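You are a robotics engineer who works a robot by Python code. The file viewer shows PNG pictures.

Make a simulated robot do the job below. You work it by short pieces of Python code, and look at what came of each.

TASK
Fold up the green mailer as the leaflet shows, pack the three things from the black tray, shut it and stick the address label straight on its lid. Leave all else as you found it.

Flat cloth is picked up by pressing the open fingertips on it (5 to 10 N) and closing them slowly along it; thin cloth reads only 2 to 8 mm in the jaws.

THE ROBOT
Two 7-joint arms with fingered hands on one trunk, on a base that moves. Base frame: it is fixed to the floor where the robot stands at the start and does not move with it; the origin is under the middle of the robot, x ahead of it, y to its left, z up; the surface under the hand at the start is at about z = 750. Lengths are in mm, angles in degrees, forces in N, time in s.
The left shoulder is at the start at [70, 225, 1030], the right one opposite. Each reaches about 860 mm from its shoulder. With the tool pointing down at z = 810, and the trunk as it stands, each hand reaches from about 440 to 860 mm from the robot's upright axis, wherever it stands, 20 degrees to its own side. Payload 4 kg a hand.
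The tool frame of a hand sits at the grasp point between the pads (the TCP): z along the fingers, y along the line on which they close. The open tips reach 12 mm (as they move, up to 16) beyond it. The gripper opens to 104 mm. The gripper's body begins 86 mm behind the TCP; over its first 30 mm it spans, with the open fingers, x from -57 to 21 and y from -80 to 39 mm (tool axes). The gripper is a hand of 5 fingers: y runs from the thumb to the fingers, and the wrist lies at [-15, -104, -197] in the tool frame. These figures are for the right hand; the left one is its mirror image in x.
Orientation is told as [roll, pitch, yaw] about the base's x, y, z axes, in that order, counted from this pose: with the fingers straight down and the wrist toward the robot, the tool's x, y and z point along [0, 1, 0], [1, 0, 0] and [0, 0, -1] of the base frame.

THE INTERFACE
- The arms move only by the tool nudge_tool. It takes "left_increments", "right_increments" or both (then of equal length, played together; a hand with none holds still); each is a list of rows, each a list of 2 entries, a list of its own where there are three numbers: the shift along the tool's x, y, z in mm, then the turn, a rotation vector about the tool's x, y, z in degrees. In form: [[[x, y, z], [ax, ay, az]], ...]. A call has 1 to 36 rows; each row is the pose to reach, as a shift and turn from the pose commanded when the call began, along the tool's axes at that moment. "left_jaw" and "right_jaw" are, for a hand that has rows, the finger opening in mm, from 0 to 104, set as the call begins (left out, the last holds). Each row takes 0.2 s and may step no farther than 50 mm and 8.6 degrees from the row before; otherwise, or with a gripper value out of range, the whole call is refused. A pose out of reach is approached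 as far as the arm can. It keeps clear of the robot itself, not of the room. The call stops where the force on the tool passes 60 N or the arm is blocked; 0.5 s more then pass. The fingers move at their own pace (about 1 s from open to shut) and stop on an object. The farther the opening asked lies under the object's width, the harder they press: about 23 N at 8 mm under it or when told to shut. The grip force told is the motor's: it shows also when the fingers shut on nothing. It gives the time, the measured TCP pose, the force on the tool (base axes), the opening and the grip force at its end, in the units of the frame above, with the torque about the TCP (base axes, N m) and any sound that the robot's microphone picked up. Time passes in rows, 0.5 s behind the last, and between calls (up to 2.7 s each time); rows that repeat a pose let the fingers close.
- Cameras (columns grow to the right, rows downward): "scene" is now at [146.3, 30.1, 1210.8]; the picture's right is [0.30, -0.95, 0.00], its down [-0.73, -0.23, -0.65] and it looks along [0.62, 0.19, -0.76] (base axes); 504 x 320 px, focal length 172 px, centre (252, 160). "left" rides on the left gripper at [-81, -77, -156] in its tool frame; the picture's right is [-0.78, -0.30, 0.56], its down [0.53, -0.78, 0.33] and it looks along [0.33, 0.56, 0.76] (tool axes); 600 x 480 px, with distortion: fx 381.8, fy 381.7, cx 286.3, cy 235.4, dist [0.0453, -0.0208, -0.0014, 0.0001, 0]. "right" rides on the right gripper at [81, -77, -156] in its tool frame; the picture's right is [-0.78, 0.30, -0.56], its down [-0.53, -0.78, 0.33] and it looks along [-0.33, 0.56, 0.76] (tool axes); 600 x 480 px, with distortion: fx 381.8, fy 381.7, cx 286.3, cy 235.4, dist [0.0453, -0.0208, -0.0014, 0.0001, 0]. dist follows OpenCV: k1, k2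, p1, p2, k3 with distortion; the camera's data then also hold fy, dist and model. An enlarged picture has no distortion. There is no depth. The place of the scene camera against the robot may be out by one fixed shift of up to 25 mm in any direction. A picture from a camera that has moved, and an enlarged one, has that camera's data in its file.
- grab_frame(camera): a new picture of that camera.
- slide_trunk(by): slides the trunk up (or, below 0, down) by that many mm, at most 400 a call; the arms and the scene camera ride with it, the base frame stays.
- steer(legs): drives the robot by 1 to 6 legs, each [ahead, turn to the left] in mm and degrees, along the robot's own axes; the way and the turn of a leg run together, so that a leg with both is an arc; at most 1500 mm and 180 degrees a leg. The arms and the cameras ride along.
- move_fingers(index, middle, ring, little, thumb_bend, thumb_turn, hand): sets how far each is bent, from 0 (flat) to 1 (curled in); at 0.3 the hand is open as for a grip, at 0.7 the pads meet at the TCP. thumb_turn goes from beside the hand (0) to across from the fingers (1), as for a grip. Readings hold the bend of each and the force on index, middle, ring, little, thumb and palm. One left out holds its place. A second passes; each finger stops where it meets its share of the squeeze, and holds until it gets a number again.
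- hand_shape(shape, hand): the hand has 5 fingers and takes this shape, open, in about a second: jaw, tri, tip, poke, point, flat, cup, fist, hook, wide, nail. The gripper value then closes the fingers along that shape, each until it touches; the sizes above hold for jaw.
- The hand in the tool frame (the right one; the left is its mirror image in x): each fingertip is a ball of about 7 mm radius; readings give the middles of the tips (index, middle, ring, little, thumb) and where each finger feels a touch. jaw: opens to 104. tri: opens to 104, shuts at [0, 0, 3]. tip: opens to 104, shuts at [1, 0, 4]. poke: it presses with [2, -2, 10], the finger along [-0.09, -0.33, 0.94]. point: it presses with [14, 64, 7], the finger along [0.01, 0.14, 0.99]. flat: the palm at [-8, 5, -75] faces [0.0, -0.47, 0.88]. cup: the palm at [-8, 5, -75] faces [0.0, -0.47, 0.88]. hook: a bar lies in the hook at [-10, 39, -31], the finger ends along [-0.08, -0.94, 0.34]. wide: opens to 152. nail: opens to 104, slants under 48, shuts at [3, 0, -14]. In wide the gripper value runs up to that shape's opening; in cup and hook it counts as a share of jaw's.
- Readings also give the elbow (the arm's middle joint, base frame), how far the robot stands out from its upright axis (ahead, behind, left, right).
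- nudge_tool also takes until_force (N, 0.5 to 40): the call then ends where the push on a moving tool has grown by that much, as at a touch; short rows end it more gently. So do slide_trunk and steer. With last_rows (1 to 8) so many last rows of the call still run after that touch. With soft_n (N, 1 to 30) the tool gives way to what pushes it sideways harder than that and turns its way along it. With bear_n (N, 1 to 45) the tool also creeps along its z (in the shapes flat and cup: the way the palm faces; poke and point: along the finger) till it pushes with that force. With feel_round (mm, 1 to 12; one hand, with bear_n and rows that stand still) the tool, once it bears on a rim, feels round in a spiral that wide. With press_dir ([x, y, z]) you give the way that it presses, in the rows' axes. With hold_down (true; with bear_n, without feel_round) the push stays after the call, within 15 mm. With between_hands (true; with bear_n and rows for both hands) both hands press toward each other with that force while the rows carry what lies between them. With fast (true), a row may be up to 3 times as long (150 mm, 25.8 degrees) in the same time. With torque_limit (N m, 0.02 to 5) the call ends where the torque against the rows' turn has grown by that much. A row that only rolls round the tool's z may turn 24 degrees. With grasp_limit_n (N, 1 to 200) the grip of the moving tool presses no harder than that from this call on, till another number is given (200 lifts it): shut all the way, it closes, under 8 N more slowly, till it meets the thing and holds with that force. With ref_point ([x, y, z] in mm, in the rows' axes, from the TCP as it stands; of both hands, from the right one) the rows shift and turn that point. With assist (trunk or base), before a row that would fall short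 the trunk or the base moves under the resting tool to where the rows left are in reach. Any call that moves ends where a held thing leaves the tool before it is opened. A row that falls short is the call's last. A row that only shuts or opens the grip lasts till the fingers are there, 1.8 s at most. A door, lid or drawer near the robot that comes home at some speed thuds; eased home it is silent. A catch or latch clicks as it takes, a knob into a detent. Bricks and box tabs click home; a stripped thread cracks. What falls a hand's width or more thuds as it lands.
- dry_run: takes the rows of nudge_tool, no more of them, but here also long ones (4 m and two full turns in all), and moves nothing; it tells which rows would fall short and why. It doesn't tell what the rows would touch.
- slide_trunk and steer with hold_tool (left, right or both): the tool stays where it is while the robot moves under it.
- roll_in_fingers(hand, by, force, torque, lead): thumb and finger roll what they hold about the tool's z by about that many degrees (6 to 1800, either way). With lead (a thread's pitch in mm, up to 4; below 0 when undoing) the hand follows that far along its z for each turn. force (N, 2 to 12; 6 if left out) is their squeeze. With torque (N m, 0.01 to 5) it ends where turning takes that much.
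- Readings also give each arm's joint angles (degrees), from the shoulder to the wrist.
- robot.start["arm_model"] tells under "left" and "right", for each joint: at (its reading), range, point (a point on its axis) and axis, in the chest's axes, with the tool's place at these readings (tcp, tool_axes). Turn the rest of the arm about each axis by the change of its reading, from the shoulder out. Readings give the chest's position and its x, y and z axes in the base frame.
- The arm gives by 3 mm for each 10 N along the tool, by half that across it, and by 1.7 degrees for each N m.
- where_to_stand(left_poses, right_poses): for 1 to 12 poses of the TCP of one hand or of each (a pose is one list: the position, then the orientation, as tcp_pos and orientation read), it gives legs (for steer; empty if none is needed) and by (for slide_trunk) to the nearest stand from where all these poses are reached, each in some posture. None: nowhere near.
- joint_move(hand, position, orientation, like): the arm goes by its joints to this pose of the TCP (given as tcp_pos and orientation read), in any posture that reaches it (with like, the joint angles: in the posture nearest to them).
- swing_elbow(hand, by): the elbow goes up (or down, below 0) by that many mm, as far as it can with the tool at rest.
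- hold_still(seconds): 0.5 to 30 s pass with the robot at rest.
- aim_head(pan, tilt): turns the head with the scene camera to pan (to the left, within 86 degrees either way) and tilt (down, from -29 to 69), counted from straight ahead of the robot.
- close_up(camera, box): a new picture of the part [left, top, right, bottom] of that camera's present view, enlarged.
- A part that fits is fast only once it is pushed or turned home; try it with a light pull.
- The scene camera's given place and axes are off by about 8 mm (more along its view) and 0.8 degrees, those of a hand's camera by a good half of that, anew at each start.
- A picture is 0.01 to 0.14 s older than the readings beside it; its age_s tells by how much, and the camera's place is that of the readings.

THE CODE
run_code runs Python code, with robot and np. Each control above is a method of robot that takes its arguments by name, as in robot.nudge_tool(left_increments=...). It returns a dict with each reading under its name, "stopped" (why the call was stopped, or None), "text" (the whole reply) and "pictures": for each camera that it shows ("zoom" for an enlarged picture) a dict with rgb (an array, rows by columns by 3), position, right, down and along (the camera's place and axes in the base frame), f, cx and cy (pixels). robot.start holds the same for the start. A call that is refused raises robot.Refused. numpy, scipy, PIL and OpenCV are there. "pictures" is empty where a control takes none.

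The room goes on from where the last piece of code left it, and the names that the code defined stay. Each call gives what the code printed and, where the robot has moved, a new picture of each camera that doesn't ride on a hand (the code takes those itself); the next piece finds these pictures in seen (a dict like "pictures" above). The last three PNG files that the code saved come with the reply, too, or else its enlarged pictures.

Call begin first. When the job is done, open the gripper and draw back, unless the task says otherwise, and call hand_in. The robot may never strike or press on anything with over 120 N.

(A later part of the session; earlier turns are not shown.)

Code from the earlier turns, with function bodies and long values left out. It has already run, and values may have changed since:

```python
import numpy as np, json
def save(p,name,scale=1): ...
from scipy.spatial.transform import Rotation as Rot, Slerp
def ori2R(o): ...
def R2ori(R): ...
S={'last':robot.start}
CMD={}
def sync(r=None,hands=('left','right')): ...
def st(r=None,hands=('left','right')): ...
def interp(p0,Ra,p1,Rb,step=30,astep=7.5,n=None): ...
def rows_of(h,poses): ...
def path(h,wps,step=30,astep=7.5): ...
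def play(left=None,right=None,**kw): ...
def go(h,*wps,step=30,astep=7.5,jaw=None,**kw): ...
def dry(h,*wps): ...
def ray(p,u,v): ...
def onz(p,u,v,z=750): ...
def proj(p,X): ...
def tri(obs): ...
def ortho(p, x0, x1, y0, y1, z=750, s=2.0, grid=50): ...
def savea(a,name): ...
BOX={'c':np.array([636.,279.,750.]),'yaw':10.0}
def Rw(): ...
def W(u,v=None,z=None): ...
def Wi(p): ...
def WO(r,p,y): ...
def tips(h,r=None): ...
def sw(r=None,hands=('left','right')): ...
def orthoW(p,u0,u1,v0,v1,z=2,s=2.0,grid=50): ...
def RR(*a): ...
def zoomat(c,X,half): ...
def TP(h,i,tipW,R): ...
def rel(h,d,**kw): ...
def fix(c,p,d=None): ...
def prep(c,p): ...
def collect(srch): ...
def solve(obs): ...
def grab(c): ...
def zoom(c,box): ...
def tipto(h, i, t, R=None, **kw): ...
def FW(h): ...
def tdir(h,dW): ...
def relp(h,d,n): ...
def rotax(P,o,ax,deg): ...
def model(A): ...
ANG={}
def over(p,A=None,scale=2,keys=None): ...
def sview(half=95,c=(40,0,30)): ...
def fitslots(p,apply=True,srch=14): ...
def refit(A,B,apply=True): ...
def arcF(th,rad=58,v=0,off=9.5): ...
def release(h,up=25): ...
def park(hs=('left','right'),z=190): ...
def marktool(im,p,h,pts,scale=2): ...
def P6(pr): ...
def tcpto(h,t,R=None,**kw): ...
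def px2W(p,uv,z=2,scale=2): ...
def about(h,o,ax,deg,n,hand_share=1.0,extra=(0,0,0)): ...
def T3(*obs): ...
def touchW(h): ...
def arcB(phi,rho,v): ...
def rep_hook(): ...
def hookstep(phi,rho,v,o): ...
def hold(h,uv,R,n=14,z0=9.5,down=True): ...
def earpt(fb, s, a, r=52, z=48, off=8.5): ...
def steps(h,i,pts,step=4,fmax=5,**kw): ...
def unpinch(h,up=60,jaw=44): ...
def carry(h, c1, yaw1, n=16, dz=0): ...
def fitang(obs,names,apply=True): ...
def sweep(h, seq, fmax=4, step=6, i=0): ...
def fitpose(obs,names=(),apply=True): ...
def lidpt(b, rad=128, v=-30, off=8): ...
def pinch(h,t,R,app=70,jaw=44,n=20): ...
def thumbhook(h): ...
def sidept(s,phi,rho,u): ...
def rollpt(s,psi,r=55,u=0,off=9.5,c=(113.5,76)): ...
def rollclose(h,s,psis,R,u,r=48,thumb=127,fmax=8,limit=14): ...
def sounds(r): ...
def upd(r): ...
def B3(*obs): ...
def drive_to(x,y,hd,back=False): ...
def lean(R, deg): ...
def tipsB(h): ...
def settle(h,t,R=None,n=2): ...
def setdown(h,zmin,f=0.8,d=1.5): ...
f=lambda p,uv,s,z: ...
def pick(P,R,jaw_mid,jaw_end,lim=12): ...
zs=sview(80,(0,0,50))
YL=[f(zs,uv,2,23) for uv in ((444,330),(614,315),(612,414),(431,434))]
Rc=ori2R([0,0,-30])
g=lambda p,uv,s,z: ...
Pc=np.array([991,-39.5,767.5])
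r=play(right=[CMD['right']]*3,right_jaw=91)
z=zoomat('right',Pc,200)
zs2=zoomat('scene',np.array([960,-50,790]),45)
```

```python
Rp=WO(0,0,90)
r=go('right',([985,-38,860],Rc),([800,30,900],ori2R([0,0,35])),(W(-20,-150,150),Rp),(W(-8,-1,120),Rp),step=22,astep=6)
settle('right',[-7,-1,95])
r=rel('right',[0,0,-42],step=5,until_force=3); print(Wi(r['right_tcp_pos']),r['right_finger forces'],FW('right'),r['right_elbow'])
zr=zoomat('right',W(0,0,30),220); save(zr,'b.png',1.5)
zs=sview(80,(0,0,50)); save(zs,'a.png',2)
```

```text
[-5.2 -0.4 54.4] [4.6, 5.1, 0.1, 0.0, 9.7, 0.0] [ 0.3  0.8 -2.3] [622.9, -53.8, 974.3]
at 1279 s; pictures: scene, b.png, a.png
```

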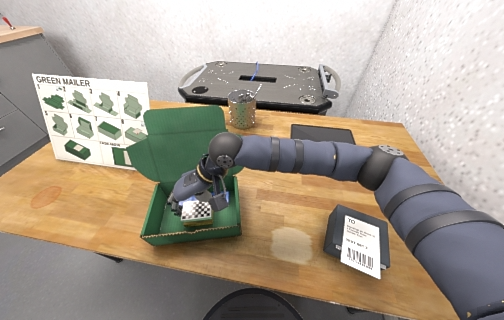

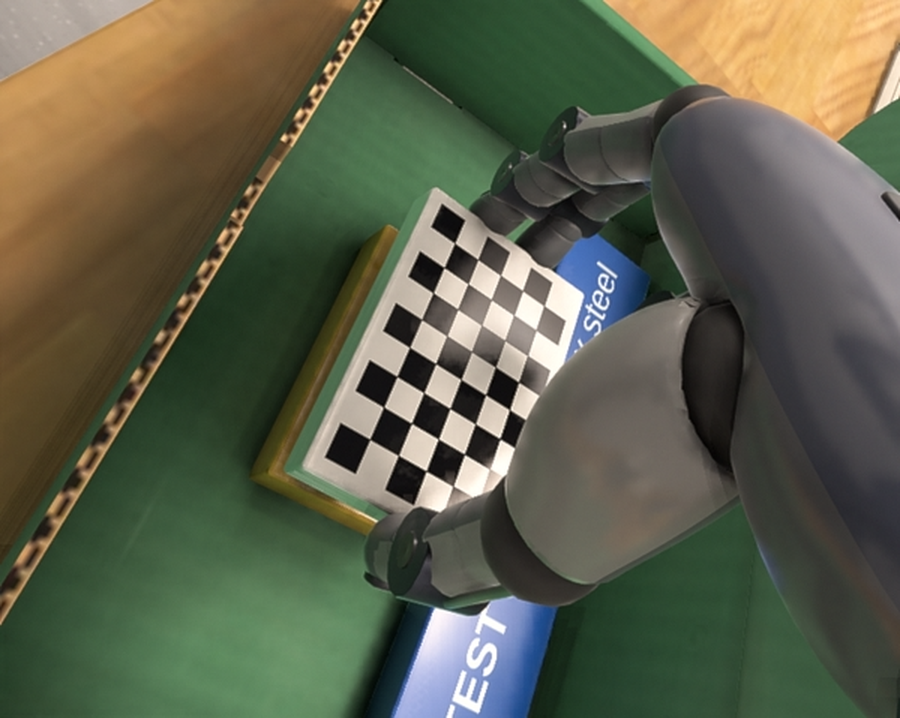

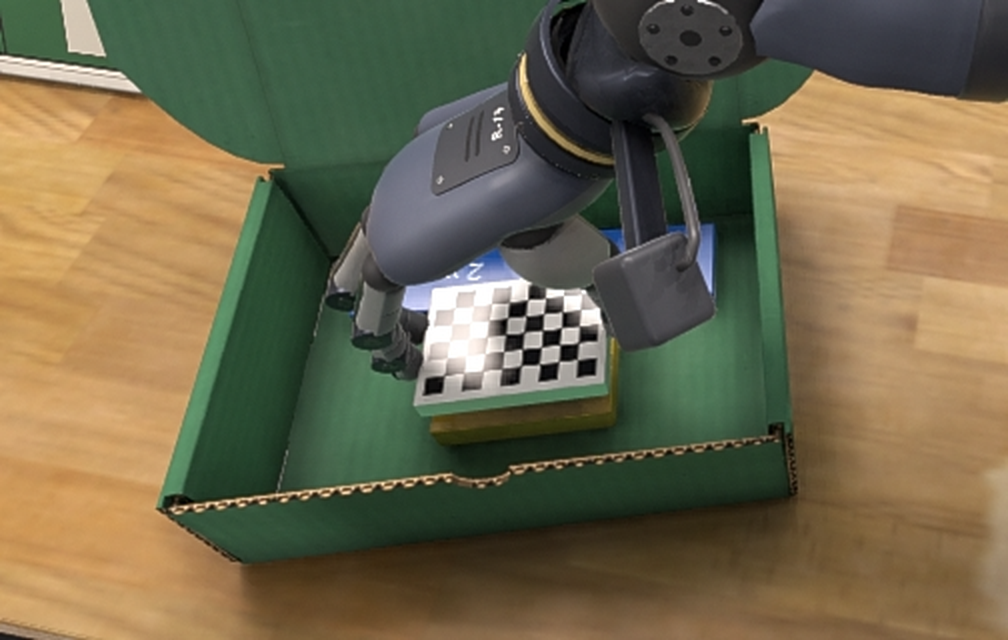

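```python
r=rel('right',[-1,0,-12],step=3,until_force=3); print(Wi(r['right_tcp_pos']),r['right_finger forces'],FW('right'))
setdown('right',30,f=0.8)
r=play(right=[CMD['right']]*4,right_jaw=94); print(r['right_finger forces'],r['right_mean force'])
sync(hands=('right',)); r=rel('right',[0,0,30],step=6); r=rel('right',[-5,0,70],step=15)
r=go('right',(W(-30,-190,170),WO(0,0,60)))
zr=zoomat('right',W(0,0,30),220); save(zr,'b.png',1.5)
zs=sview(80,(0,0,50)); save(zs,'a.png',2)
```

```text
[-7.  -1.  41.7] [4.4, 5.3, 0.0, 0.1, 9.7, 0.1] [-0.8 -0.  -1.1]
[-7.3 -0.5 39.3] [0.2, -0.1, -1.3] [4.4, 5.2, 0.0, 0.0, 9.7, 0.0]
[-6.5 -1.6 39.8] [0.04, 0.36, -1.49] [4.6, 5.2, 0.0, 0.0, 9.6, 0.1]
[-7.9 -0.3 37.2] [-0.31, 0.18, -1.24] [4.7, 5.1, 0.0, 0.0, 9.7, 0.0]
[-7.6 -2.  35.1] [0.11, 0.28, -1.79] [4.5, 5.1, 0.0, 0.1, 9.5, 0.1]
[-7.2 -0.4 35.7] [-0.1, 0.27, -1.29] [4.6, 5.3, 0.0, 0.1, 9.8, 0.1]
[-7.8 -2.1 34.4] [0.22, 0.05, -0.83] [4.6, 5.2, 0.0, 0.0, 9.6, 0.0]
[-7.4 -1.3 32.5] [-0.25, -0.44, -0.94] [4.6, 5.2, 0.0, 0.0, 9.8, 0.0]
[-7.4 -1.1 32.1] [-0.3, 0.29, 1.71] [4.5, 5.2, 0.0, 0.0, 9.8, 0.1]
[0.1, 0.0, 0.0, 0.0, 0.0, 0.0] [0.05, -0.05, 0.5]
at 1301 s; pictures: scene, b.png, a.png
```

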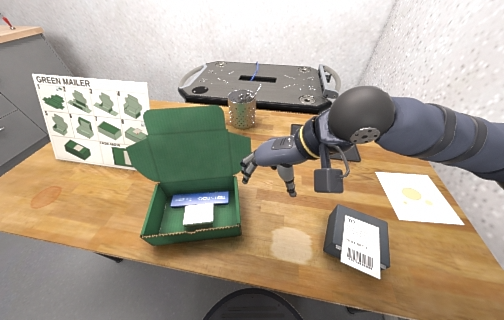

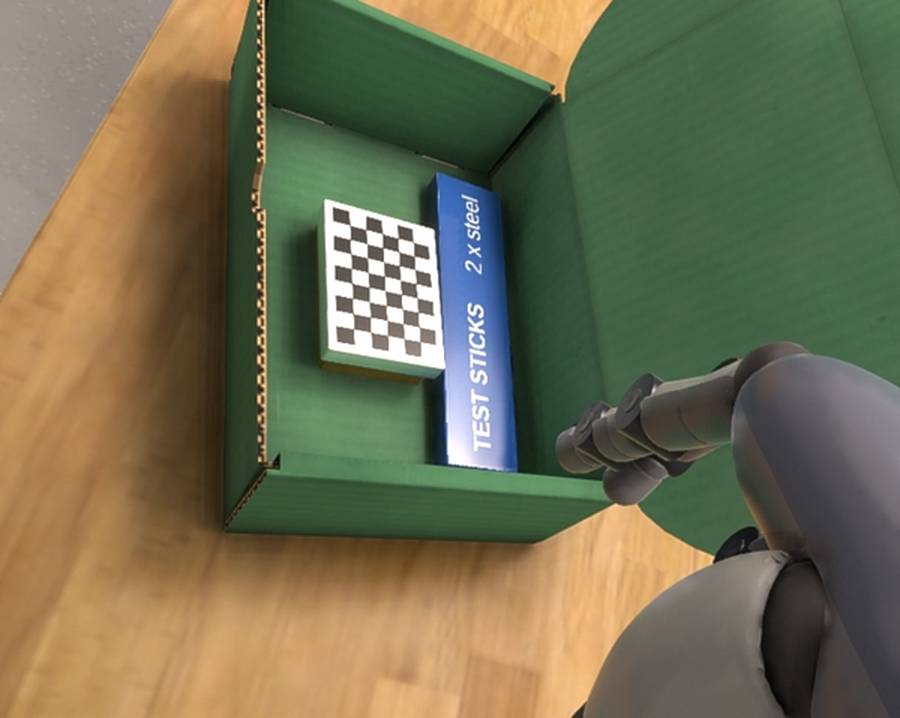

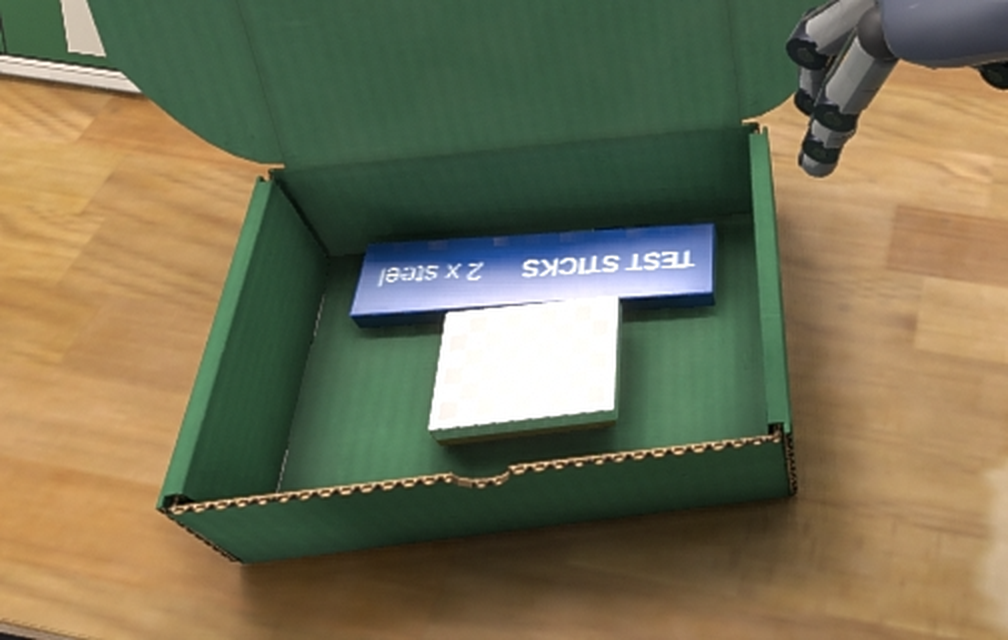

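```python
print(S['last']['left_tcp_pos'],S['last']['right_tcp_pos'],S['last']['right_elbow'])
r=go('right',([640,60,960],ori2R([0,0,40])))
r=upd(robot.steer(legs=[[-230,0]])); sync(); print(r['stopped'],r['robot x, y, heading'])
tg=W(-490,0,0); r=drive_to(tg[0],tg[1],BOX['yaw'])
print(r['left_tcp_pos'],r['right_tcp_pos'],r['chest position'])
p=sview(100,(50,0,130)); savea(over(p,ANG,2,['base','F','B','lid','T','wl','wr','Rl','Rr']),'a.png')
```

```text
[384.8, 705.6, 1001.8] [619.4, 166.9, 920.2] [557.7, -234.4, 1043.6]
None [6.7, 199.9, 0.1]
[[0, 37.039264374457446], [166.40664582897531, 0], [0, -30.41822438044892]]
None [137.1, 305.6, 7.6] [-93.2, 709.5, 992.7] [442.7, -168.4, 1066.0]
[224.3, 822.5, 1002.2] [555.8, 212.4, 961.0] [137.0, 303.9, 1070.8]
at 1313 s; pictures: scene, a.png
```

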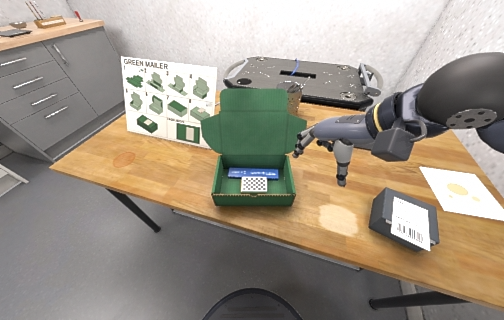

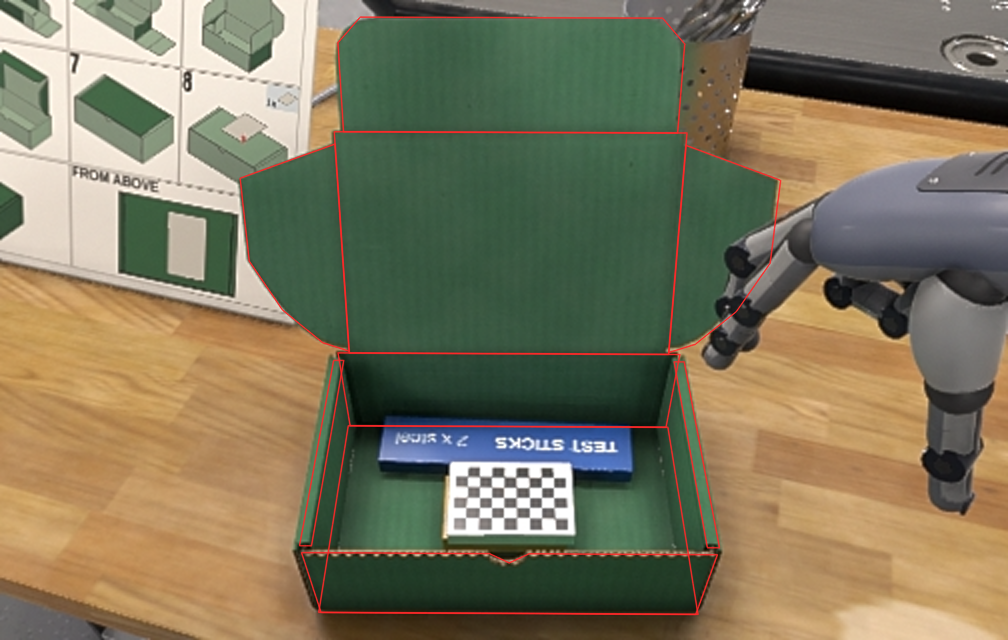

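```python
def LF(A=None):
    A=A or ANG; M=model(A); H=M['lid'][0].copy(); H[1]=0; C=M['lid'][1].copy(); C[1]=0
    d=(C-H)/np.linalg.norm(C-H); n=np.array([-d[2],0,d[0]]); return H,C,d,n
def flap(T,r,off=0,v=0,A=None):
    H,C,d,n=LF(A); t=np.radians(T); e=d*np.cos(t)+n*np.sin(t); m=-d*np.sin(t)+n*np.cos(t)  # m: inner normal
    return C+e*r+m*(off-1)+[0,v,0]
print(LF())
seqT=[(0,0),(15,-12),(30,-24),(50,-40),(70,-54),(90,-66),(110,-75),(125,-80),(138,-82)]
wps=[(W(flap(0,47)+[10,0,70]),RR(('y',0)))]+[(W(flap(T,47)),RR(('y',a))) for T,a in seqT]
print([np.round(Wi(w[0])) for w in wps])
r=dry('right',(W(0,-120,300),RR(('z',15))),*wps)
RLv=RR(('y',-45),('z',-90))
r=dry('left',(W(-150,380,230),RR(('y',-20),('z',-30))),(W(20,300,170),RLv))
```

```text
(array([79.9,  0. , 72.4]), array([141.5,   0. , 203.3]), array([0.4, 0. , 0.9]), array([-0.9,  0. ,  0.4]))
[array([172.,   0., 315.]), array([162.,  -0., 245.]), array([151.,  -0., 249.]), array([139.,   0., 250.]), array([123.,  -0., 246.]), array([109.,   0., 237.]), array([ 99.,   0., 224.]), array([ 95.,   0., 209.]), array([ 95.,   0., 196.]), array([ 98.,  -0., 186.])]
every row is in reach
right fingertips at the last pose, as now bent (base frame): [[734.0, 379.0, 990.0], [736.0, 361.0, 990.0], [670.0, 337.0, 938.0], [666.0, 325.0, 938.0], [719.0, 368.0, 883.0]]
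left hand would fall short: row 2 (row 2: joint 5 at its end (1 is at the shoulder); short by 71.0 mm and 23.0 degrees; another posture of the arm reaches the last pose; with assist the robot looks for a place from which the rows are in reach)
left fingertips at the last pose, as now bent (base frame): [[609.0, 614.0, 959.0], [626.0, 615.0, 958.0], [643.0, 620.0, 961.0], [656.0, 637.0, 973.0], [605.0, 698.0, 876.0]]
at 1316 s; pictures: scene
```

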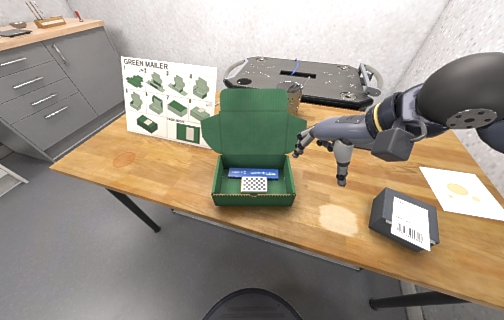

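```python
print([j['range'] for j in robot.start['arm_model']['left']['joints']] if 'joints' in robot.start['arm_model']['left'] else robot.start['arm_model']['left'])
print(S['last']['left_joint angles'],S['last']['right_joint angles'])
def d1(h,*wps):
    p,R=CMD[h]; r=robot.dry_run(**{h+'_increments':rows_of(h,[(np.array(q,float),Q) for q,Q in wps])}); t=r['text'].split('\n')[0]; print(h,t[:330]); return t.startswith('every')
for pit,yaw in ((-20,-90),(-30,-70),(-45,-60),(-45,-75)):
    d1('left',(W(-150,380,230),RR(('y',-20),('z',-30))),(W(20,300,170),RR(('y',pit),('z',yaw))))
def wingpt(s,w,r,sg,off=0,A=None):
    H,C,d,n=LF(A); t=np.radians(w); o=np.array([0,sg,0.]); e=o*np.cos(t)+n*np.sin(t); m=-o*np.sin(t)+n*np.cos(t)
    return H+d*s+o*107.7+e*r+m*(off-1)
def wingR(psi,sg,tilt=0,A=None):
    H,C,d,n=LF(A); t=np.radians(psi); o=np.array([0,sg,0.])
    z=-o*np.cos(t)-n*np.sin(t); y=o*np.sin(t)-n*np.cos(t); x=np.cross(y,z)
    R=np.stack([x,y,z],1)@Rot.from_euler('y',sg*tilt,degrees=True).as_matrix()
    return Rw()@R
for tilt in (0,-25,25):
  print('tilt',tilt,np.round(Rw().T@wingR(0,1,tilt)[:,2],2),np.round(Rw().T@wingR(0,-1,tilt)[:,2],2))
  for h,sg in (('left',1),('right',-1)):
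    d1(h,(W(-50,sg*280,230),RR(('y',-30),('z',-sg*20))),(W(wingpt(92,0,90,sg)),wingR(20,sg,tilt)),(W(wingpt(92,0,45,sg)),wingR(20,sg,tilt)),(W(wingpt(92,45,45,sg)),wingR(45,sg,tilt)),(W(wingpt(92,90,45,sg)),wingR(60,sg,tilt)),(W(wingpt(92,130,45,sg)),wingR(60,sg,tilt)))
```

```text
{'at': [66.66, 54.68, -21.38, 119.63, 68.19, -115.12, 40.4], 'range': [[-66.0, 170.0], [-23.0, 147.0], [-147.0, 147.0], [2.0, 144.0], [-164.0, 164.0], [-115.0, 115.0], [-172.0, 172.0]], 'point': [[69.8, 154.9, 0.1], [69.8, 224.9, 0.1], [122.4, 305.7, -22.6], [257.8, 489.9, -60.7], [302.7, 443.8, 17.4], [365.0, 320.2, 176.4], [398.1, 320.2, 132.4]], 'axis': [[0.0, -1.0, -0.0001], [0.396, -0.0001, 0.9182], [-0.5308, -0.816, 0.2288], [0.5533, -0.5382, -0.6357], [-0.2955, 0.5867, -0.754], [-0.5175, -0.7617, -0.3899], [-0.6016, -0.0001, 0.7988]], 'slides': [False, False, False, False, False, False, False], 'tcp': [469.4, 305.2, -20.9], 'tool_axes': [[-0.0003, 1.0, -0.0001], [1.0, 0.0003, -0.0002], [-0.0002, -0.0001, -1.0]]}
[109.3, 144.1, -58.3, 138.7, 94.9, -96.9, 25.3] [86.2, 61.4, -64.9, 135.5, 83.6, -76.0, 35.3]
left every row is in reach
left every row is in reach
left left hand would fall short: row 2 (row 2: joint 3, 5 at its end (1 is at the shoulder); short by 36.0 mm and 7.0 degrees; another posture of the arm reaches the last pose; with assist the robot looks for a place from which the rows are in reach)
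left left hand would fall short: row 2 (row 2: joint 3, 5 at its end (1 is at the shoulder); short by 55.0 mm and 14.0 degrees; another posture of the arm reaches the last pose; with assist the robot looks for a place from which the rows are in reach)
tilt 0 [-0. -1.  0.] [0. 1. 0.]
left left hand would fall short: row 1, 2 (row 1: joint 4 at its end (1 is at the shoulder); short by 310.0 mm and 52.0 degrees; another posture of the arm reaches the last pose; with assist the robot looks for a place from which the rows are in reach)
right every row is in reach
tilt -25 [ 0.2 -0.9  0.4] [0.2 0.9 0.4]
left left hand would fall short: row 1, 2 (row 1: joint 4 at its end (1 is at the shoulder); short by 310.0 mm and 52.0 degrees; another posture of the arm reaches the last pose; with assist the robot looks for a place from which the rows are in reach)
right every row is in reach
tilt 25 [-0.2 -0.9 -0.4] [-0.2  0.9 -0.4]
left left hand would fall short: row 1, 2 (row 1: joint 4 at its end (1 is at the shoulder); short by 310.0 mm and 52.0 degrees; another posture of the arm reaches the last pose; with assist the robot looks for a place from which the rows are in reach)
right every row is in reach
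at 1321 s; pictures: scene
```

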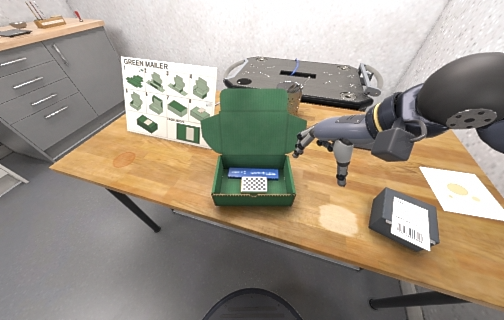

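```python
w1=(W(-150,440,250),RR(('z',10))); w2=(W(-30,330,220),RR(('z',-20))); w3=(W(20,300,170),RR(('y',-35),('z',-75)))
if d1('left',w1,w2):
    r=go('left',w1,w2); print(r['left_joint angles'],r['left_elbow'])
    if d1('left',w3): r=go('left',w3); print(r['left_joint angles'],r['left_elbow'])
    for tilt in (0,-25,25):
        h,sg='left',1
        d1(h,(W(-50,sg*280,230),RR(('y',-30),('z',-sg*20))),(W(wingpt(92,0,90,sg)),wingR(20,sg,tilt)),(W(wingpt(92,0,45,sg)),wingR(20,sg,tilt)),(W(wingpt(92,45,45,sg)),wingR(45,sg,tilt)),(W(wingpt(92,90,45,sg)),wingR(60,sg,tilt)),(W(wingpt(92,130,45,sg)),wingR(60,sg,tilt)))
pl=grab('left'); savea(over(pl,ANG,1.5,['base','F','B','lid','T','wl','wr','Rl','Rr']),'a.png')
```

```text
left every row is in reach
[89.2, 82.4, -70.9, 121.4, 87.3, -70.8, 20.3] [199.1, 869.0, 1080.5]
left every row is in reach
[71.1, 74.3, -75.6, 87.7, 157.3, -62.7, -85.4] [240.5, 859.8, 1042.7]
left every row is in reach
left every row is in reach
left every row is in reach
at 1331 s; pictures: scene, a.png
```

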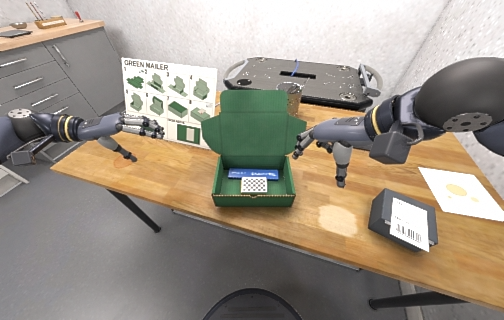

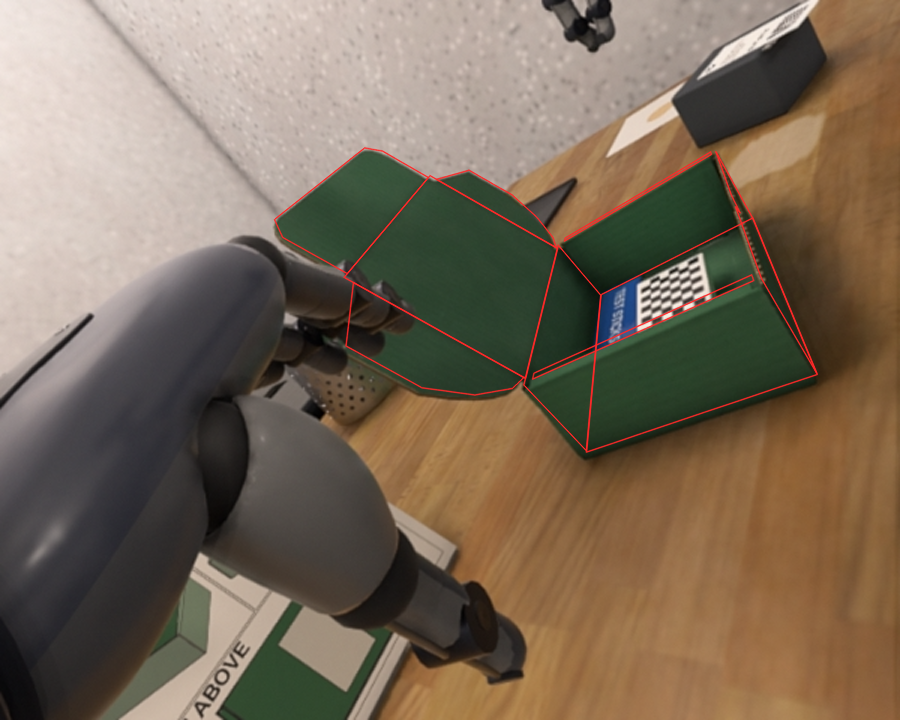

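```python
upd(robot.hand_shape(shape='fist',hand='left'))
R0_=RR(('y',0))
r=go('right',(W(0,-120,300),RR(('z',15))),(W(flap(0,47)+[14,0,60]),R0_),jaw=44)
settle('right',flap(0,47)+[12,0,40])
r=go('right',(CMD['right'][0]+Rw()@np.array([-12,0,-40.]),R0_),step=4,until_force=3)
print(Wi(r['right_tcp_pos']),flap(0,47),r['right_finger forces'],r['right_joint angles'],r['chest position'])
def side(name='a.png',half=170,c=(60,0,140),A=None,ov=True):
    global pl
    pl=zoomat('left',W(*c),half)
    if ov: savea(over(pl,A or ANG,1.5,['base','F','B','lid','T','wl','wr','Rl','Rr']),name)
    else: save(pl,name,1.5)
side()
```

```text
[161.8   0.9 244.6] [162.4   0.  245.4] [0.0, 0.1, 0.1, 0.0, 0.1, 0.1] [97.3, 13.2, -79.5, 74.7, 61.0, -85.5, 60.3] [136.1, 305.0, 1071.8]
at 1341 s; pictures: scene, a.png
```

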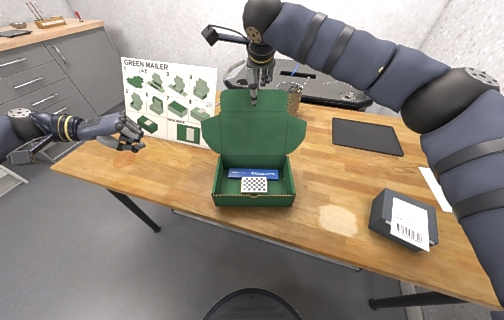

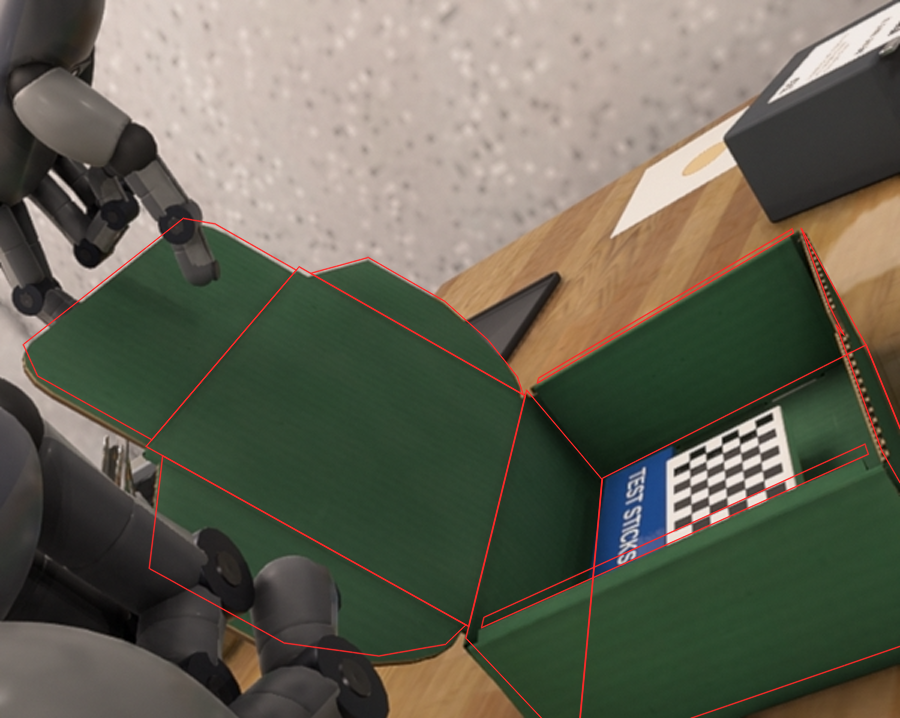

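```python
r=play(right=[CMD['right']]*3,right_jaw=14); r=play(right=[CMD['right']]*5,right_jaw=0,grasp_limit_n=20)
print(Wi(r['right_tcp_pos']),r['right_gripper_width'],r['right_finger forces'],FW('right'))
def pitchT(T): return float(np.interp(T,[t for t,a in seqT],[a for t,a in seqT]))
RF=44.5
def flappose(T,rr=None,pit=None):
    R=RR(('y',pitchT(T) if pit is None else pit)); return (W(flap(T,rr or RF))-R@np.array([0,0,3.]),R)
def foldT(T0,T1,chunk=15,fmax=14):
    n=int(np.ceil(abs(T1-T0)/chunk)); Ts=np.linspace(T0,T1,n+1)
    for a,b in zip(Ts[:-1],Ts[1:]):
        r=play(right=[flappose(t) for t in np.linspace(a,b,5)[1:]])
        print(round(b),Wi(r['right_tcp_pos']),FW('right'),r['right_ft_torque'],r['right_gripper_width'],r['right_finger forces'])
        if r['stopped'] or np.linalg.norm(r['right_force'])>fmax: print('BREAK'); return False
    return True
foldT(0,50,chunk=12.5)
side(A=dict(ANG,T=50))
save(sview(100,(50,0,130)),'b.png',2)
```

```text
[160.7   2.7 244. ] 0.6 [10.1, 7.2, 0.0, 0.0, 18.0, 0.0] [-1.1  0.6 -1.1]
12 [153.    1.4 252. ] [-0.6  0.2 -0.9] [-0.01, 0.15, -0.03] 0.7 [10.8, 7.4, 0.1, 0.0, 18.9, 0.0]
25 [141.3  -1.3 254. ] [-0.1 -1.2  2.9] [0.02, 0.24, -0.11] 0.6 [13.7, 7.6, 0.0, 0.0, 21.6, 0.0]
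38 [131.2  -0.2 253.9] [ 1.2 -0.   3.5] [-0.03, 0.23, -0.01] 0.9 [12.0, 8.7, 0.0, 0.0, 20.1, 0.0]
50 [121.1  -1.8 251.7] [-0.2 -0.4  6.2] [0.09, 0.18, -0.16] 0.4 [18.1, 7.2, 0.1, 0.1, 23.1, 0.1]
at 1350 s; pictures: scene, a.png, b.png
```

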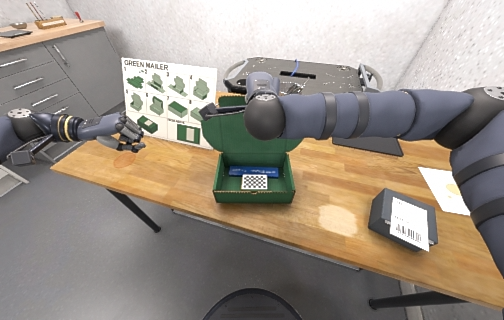

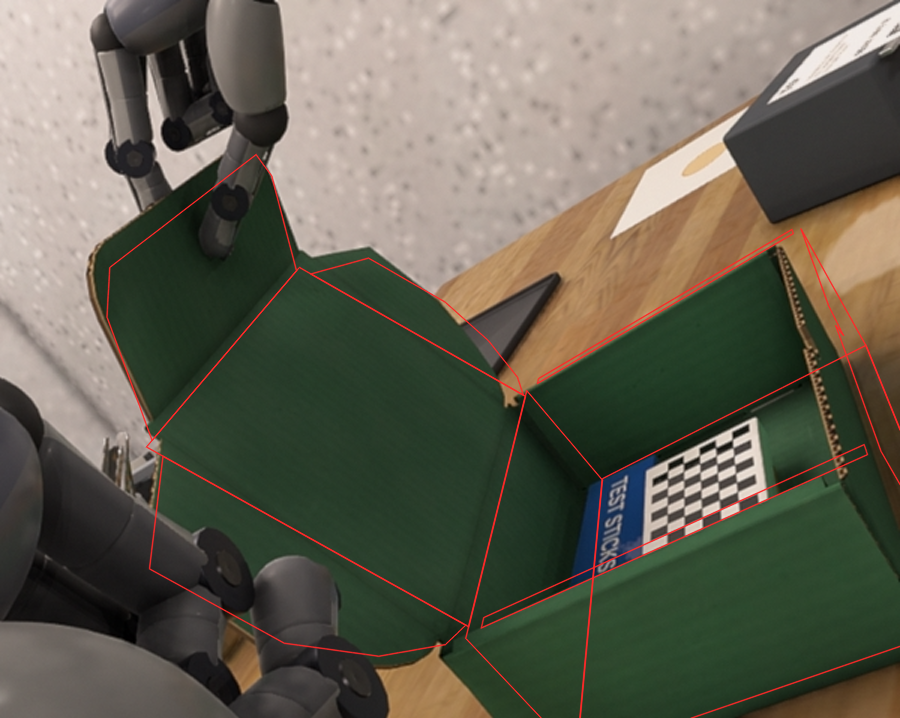

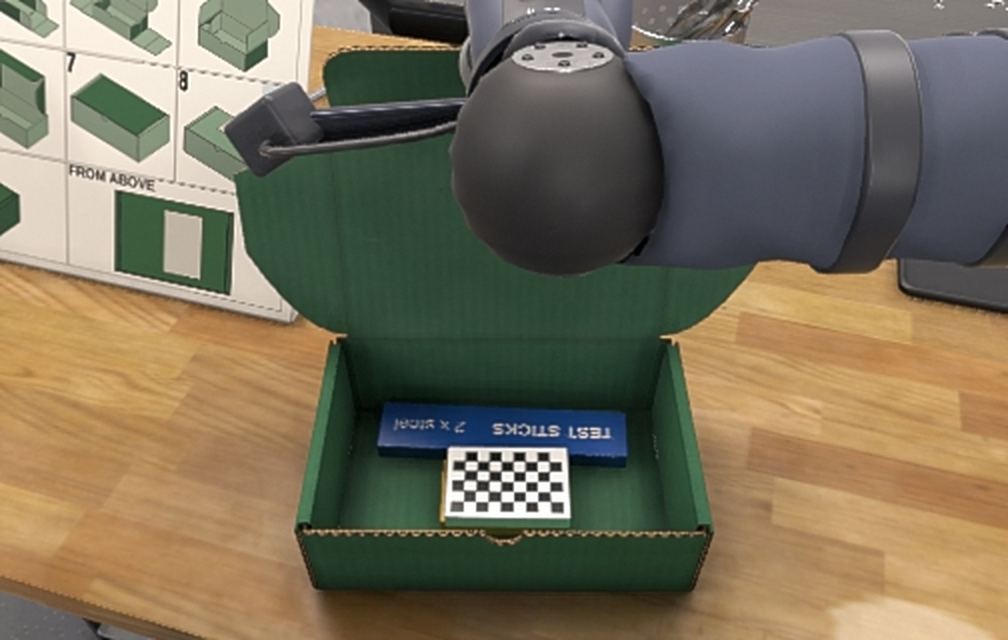

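```python
ps=sview(100,(50,0,130))
ANG['T']=35
fitpose([(pl,1.5,'lid',1,(300,253)),(pl,1.5,'wr',4,(369,247)),(pl,1.5,'F',1,(779,246)),(pl,1.5,'F',5,(843,477)),(pl,1.5,'B',2,(443,646)),(pl,1.5,'T',3,(99,238)),(pl,1.5,'lid',2,(148,432)),
 (ps,2,'F',0,(698,589)),(ps,2,'F',6,(315,589)),(ps,2,'F',1,(707,532)),(ps,2,'F',5,(301,532)),(ps,2,'wl',4,(234,173)),(ps,2,'T',3,(347,47)),(ps,2,'B',1,(672,339)),(ps,2,'B',2,(339,340))],['lid','B','T'])
H,C,d,n=LF(); P=Wi(np.array(S['last']['right_tcp_pos'])+ori2R(S['last']['right_orientation'])@[0,0,3.])
print(H,C,P,'r',np.linalg.norm((P-C)[[0,2]]),'ang',np.degrees(np.arctan2((P-C)@n,(P-C)@d)))
savea(over(pl,ANG,1.5,['base','F','B','lid','T','wl','wr']),'a.png')
```

```text
d [12.2  1.1 -0.1] {'lid': -14.8, 'B': 86.7, 'T': 39.1} res [  0.  -3.  -2.  -0.  -3.  -3.  -4.  -8.   0.   1.  -1.   7.  -3.  -7. -11.   4.   5.   2.   1.   1.   0.  -1.   0.  -1.  -4.   4.   1.   2.  -3.
  -1.] {'c': array([638.2, 358.9, 750. ]), 'yaw': np.float64(6.6179749857084555)}
[78.   0.  72.6] [122.9   0.  210. ] [110.8  -1.3 249.4] r 41.18205137066137 ang 35.189900276044185
at 1350 s; pictures: a.png
```

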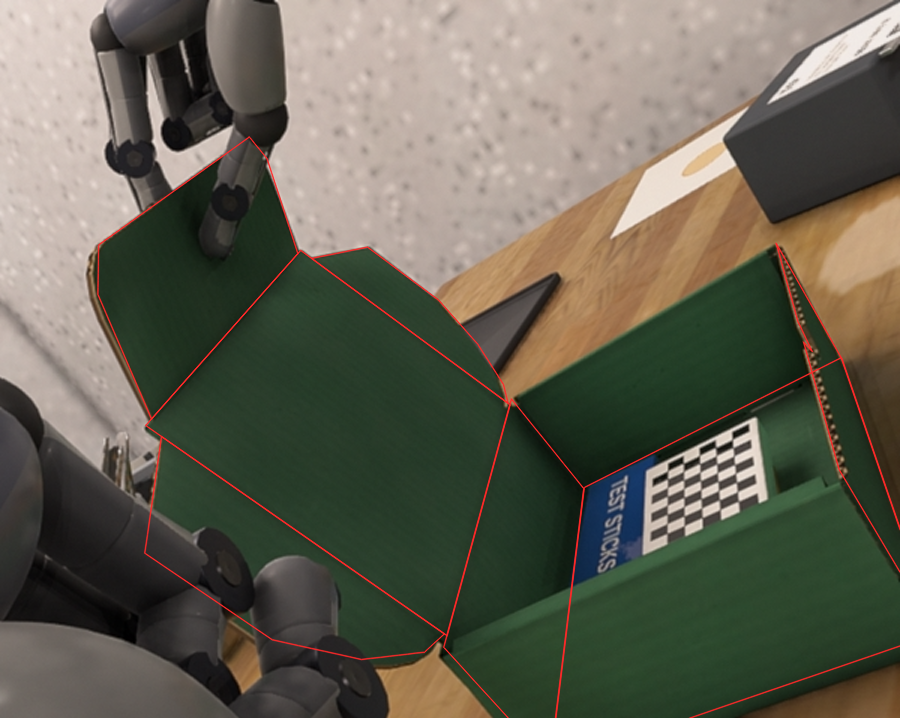

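```python
seqT=[(35,-40),(55,-45),(70,-54),(90,-68),(110,-78),(125,-82),(145,-84)]
RF=41.2
def flappose(T,rr=None,pit=None):
    A=dict(ANG,lid=float(np.interp(T,[35,90],[-14.8,-21.5])))
    R=RR(('y',pitchT(T) if pit is None else pit)); return (W(flap(T,rr or RF,A=A))-R@np.array([0,0,3.]),R)
print(Wi(flappose(35)[0]),Wi(CMD['right'][0]))
foldT(37,110,chunk=12.5)
A_=dict(ANG,T=110,lid=-21.5)
side(A=A_)
ps=sview(100,(50,0,130)); savea(over(ps,A_,2,['base','F','B','lid','T','wl','wr']),'b.png')
print(S['last']['right_elbow'],S['last']['right_joint angles'])
```

```text
[109.9  -0.  252.1] [109.5   0.5 246.4]
49 [104.8   0.6 251.3] [0.2 2.  4.9] [-0.07, 0.16, -0.02] 0.8 [11.8, 9.1, 0.1, 0.0, 19.2, 0.1]
61 [101.    1.6 249. ] [-0.1  2.5  6.9] [-0.08, 0.11, 0.02] 1.6 [17.2, 11.2, 0.1, 0.0, 21.0, 0.1]
74 [ 99.8  -0.1 239.6] [0.4 0.3 7.9] [0.01, -0.03, -0.07] 0.1 [12.2, 10.9, 0.0, 0.0, 17.7, 0.1]
86 [ 98.    0.5 230.8] [0.5 2.2 5.9] [0.01, -0.03, -0.02] 1.1 [11.8, 10.6, 0.0, 0.0, 16.4, 0.1]
98 [ 95.1   2.4 222.9] [1.4 1.6 6.1] [0.02, -0.09, 0.04] 1.0 [12.6, 9.7, 0.1, 0.0, 16.1, 0.0]
110 [ 95.3  -0.8 213.3] [ 0.7 -0.7  6. ] [0.17, -0.06, -0.05] 0.7 [15.2, 8.5, 0.0, 0.0, 17.9, 0.0]
[558.1, 45.8, 1018.6] [81.7, 18.1, -113.3, 107.1, -38.5, -103.1, 108.4]
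at 1357 s; pictures: scene, a.png, b.png
```

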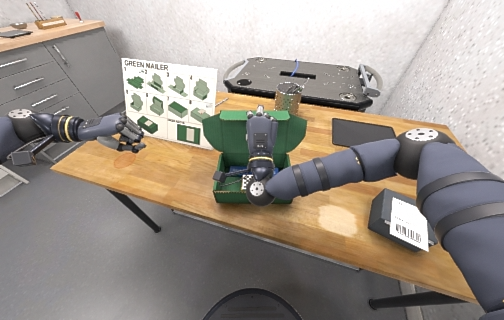

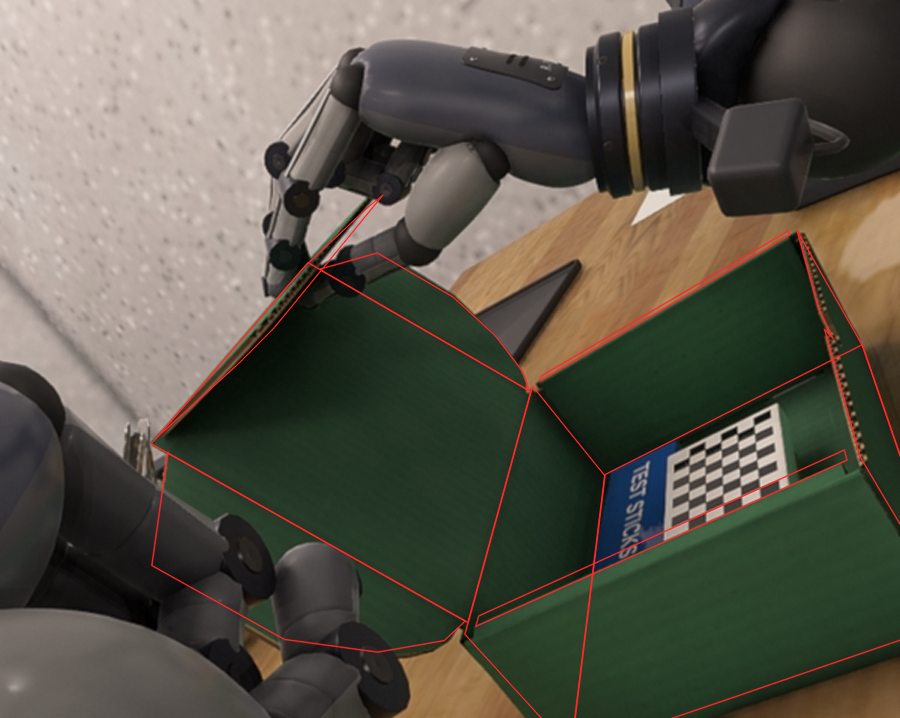

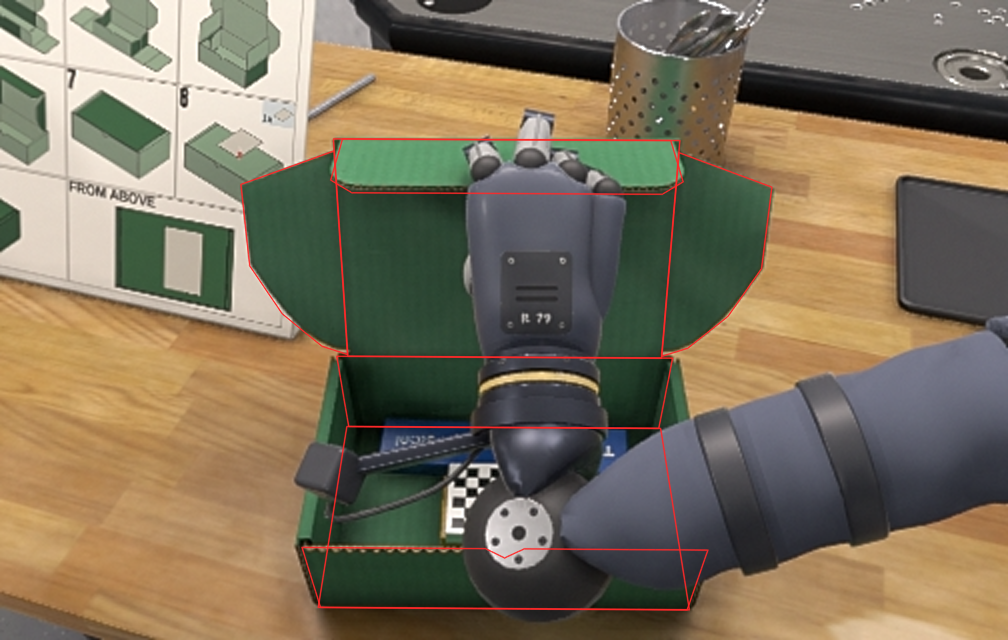

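```python
ANG.update(lid=-21.0,T=106)
r=upd(robot.move_fingers(thumb_bend=0.48,hand='right')); print(r['right_fingertips'],r['right_finger forces'],FW('right'),r['right_bend'])
ball=(np.array(r['right_fingertips'][0])+np.array(r['right_fingertips'][1]))/2; ball[0]=0
H,C,d,n=LF(); P=Wi(np.array(r['right_tcp_pos'])+ori2R(r['right_orientation'])@ball); print(P,(P-C)@d,(P-C)@n, flap(106,41,-8))
side()
```

```text
[[12.6, 6.4, 3.2], [-13.2, 5.5, 3.6], [-25.0, -4.6, -66.3], [-36.9, -5.2, -69.7], [-3.6, -36.2, 3.2]] [2.2, 1.8, 0.1, 0.0, 0.0, 0.0] [0.9 0.3 3.4] [0.68, 0.7, 1.0, 1.0, 0.58, 1.0]
[ 98.9  -1.  217.6] -3.7932825219298953 40.61665421465367 [ 98.2   0.  219.2]
at 1359 s; pictures: scene, a.png
```

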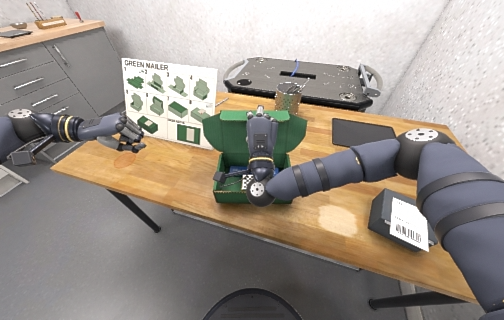

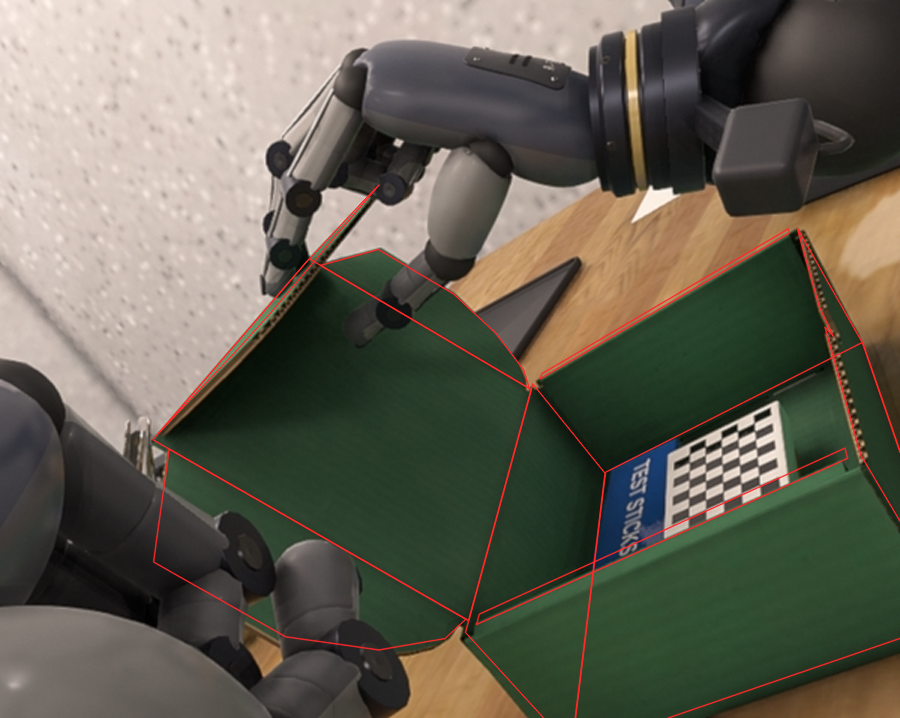

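```python
def ballpose(T,rr,pit):
    R=RR(('y',pit)); return (W(flap(T,rr,-8))-R@ball,R)
def ballT(T0,T1,chunk=11):
    n=int(np.ceil(abs(T1-T0)/chunk)); Ts=np.linspace(T0,T1,n+1)
    for a,b in zip(Ts[:-1],Ts[1:]):
        r=play(right=[ballpose(t,np.interp(t,[108,145],[40.5,38]),np.interp(t,[108,145],[-78,-73])) for t in np.linspace(a,b,4)[1:]])
        print(round(b),Wi(r['right_tcp_pos']),FW('right'),r['right_finger forces'],tips('right')[4])
        if r['stopped'] or np.linalg.norm(r['right_force'])>12: print('BREAK'); return False
    return True
ballT(110,142)
side(A=dict(ANG,T=140))
ps=sview(100,(50,0,130)); savea(over(ps,dict(ANG,T=140),2,['base','F','B','lid','T','wl','wr']),'b.png')
```

```text
121 [ 92.4  -1.5 207.9] [0.4 0.4 3.8] [1.9, 2.7, 0.0, 0.1, 0.0, 0.0] [ 87.7  -5.7 173.4]
131 [ 92.9  -0.7 201.5] [ 1.5 -0.7  5.6] [2.2, 3.6, 0.0, 0.0, 0.0, 0.0] [ 87.3  -4.7 167.2]
142 [ 94.8  -0.7 195.3] [1.  0.3 7.3] [1.9, 4.4, 0.1, 0.0, 0.0, 0.1] [ 88.5  -4.8 161.1]
at 1361 s; pictures: scene, a.png, b.png
```

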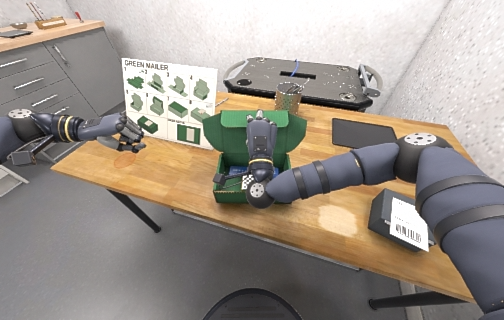

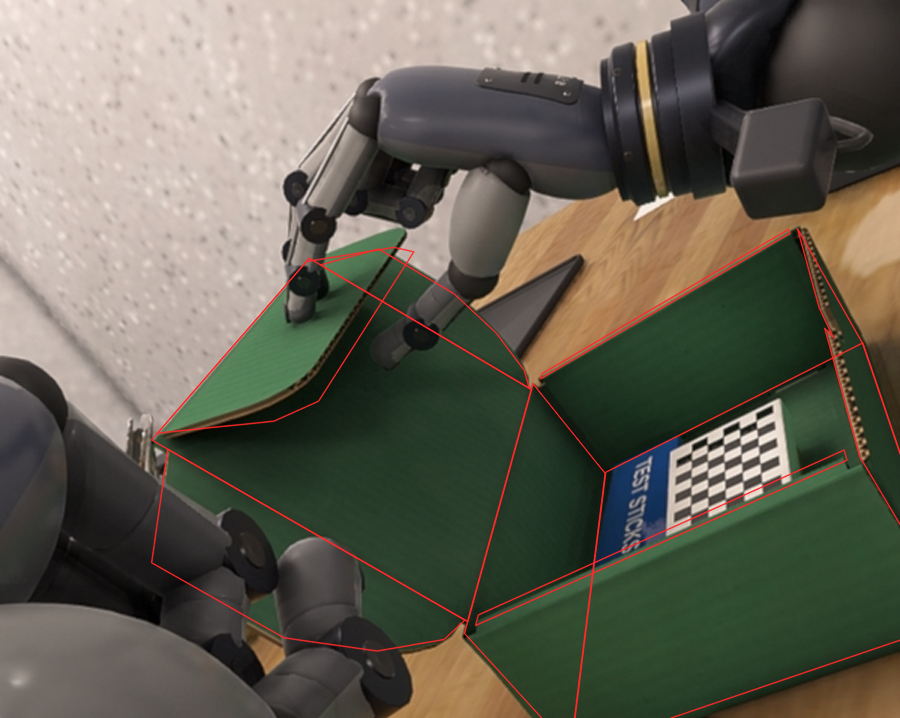

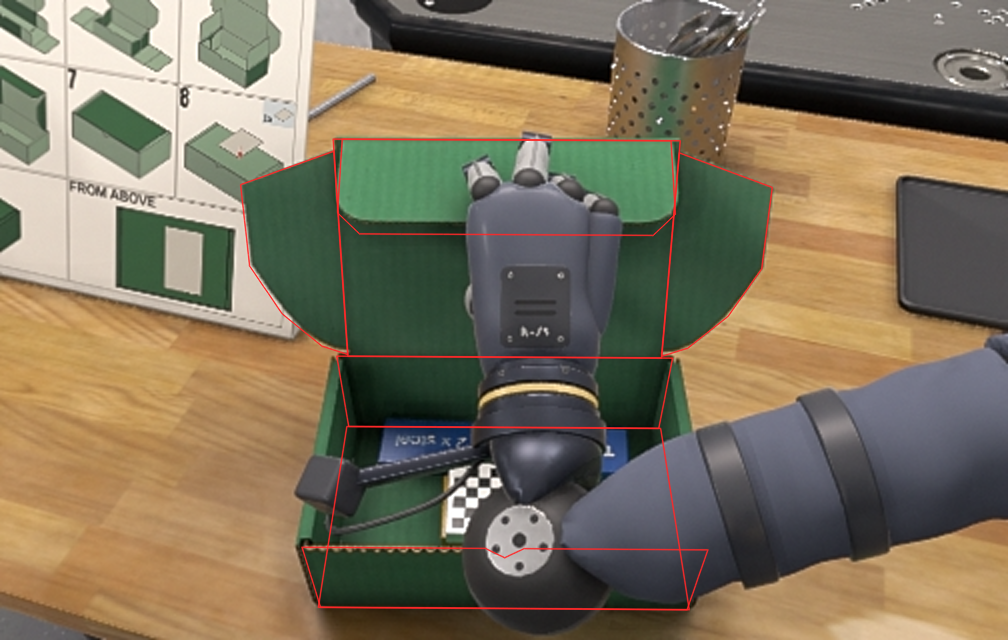

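```python
ballT(142,154,chunk=6)
r=upd(robot.hold_still(seconds=5)); print(r['right_mean force'],r['right_finger forces'])
side('b.png',A=dict(ANG,T=140))
ballT(154,98,chunk=14)
side('a.png',A=dict(ANG,T=108))
```

```text
148 [ 96.6  -0.7 191.4] [ 1.9 -0.3  5.7] [0.9, 4.8, 0.0, 0.1, 0.1, 0.0] [ 90.   -4.8 157.3]
154 [ 96.3   0.4 186.9] [0.6 0.3 4.4] [0.5, 3.5, 0.1, 0.0, 0.0, 0.0] [ 89.7  -3.9 152.8]
[0.31, 0.56, 4.17] [1.3, 2.4, 0.1, 0.1, 0.0, 0.0]
140 [ 93.1   0.3 192.8] [-0.2 -0.5  1.4] [1.0, 1.3, 0.0, 0.1, 0.0, 0.0] [ 86.7  -3.9 158.6]
126 [ 92.5   0.8 201.3] [-0.8  0.6  1.8] [0.2, 1.1, 0.0, 0.1, 0.1, 0.1] [ 87.3  -3.4 166.9]
112 [ 94.    0.3 211.4] [0.5 0.3 1.1] [0.1, 0.3, 0.0, 0.0, 0.0, 0.0] [ 89.7  -3.9 176.9]
98 [ 97.   -0.7 219.6] [-0.2 -0.2  0.9] [0.0, 0.0, 0.0, 0.0, 0.1, 0.0] [ 93.1  -5.  185.1]
at 1372 s; pictures: scene, b.png, a.png
```

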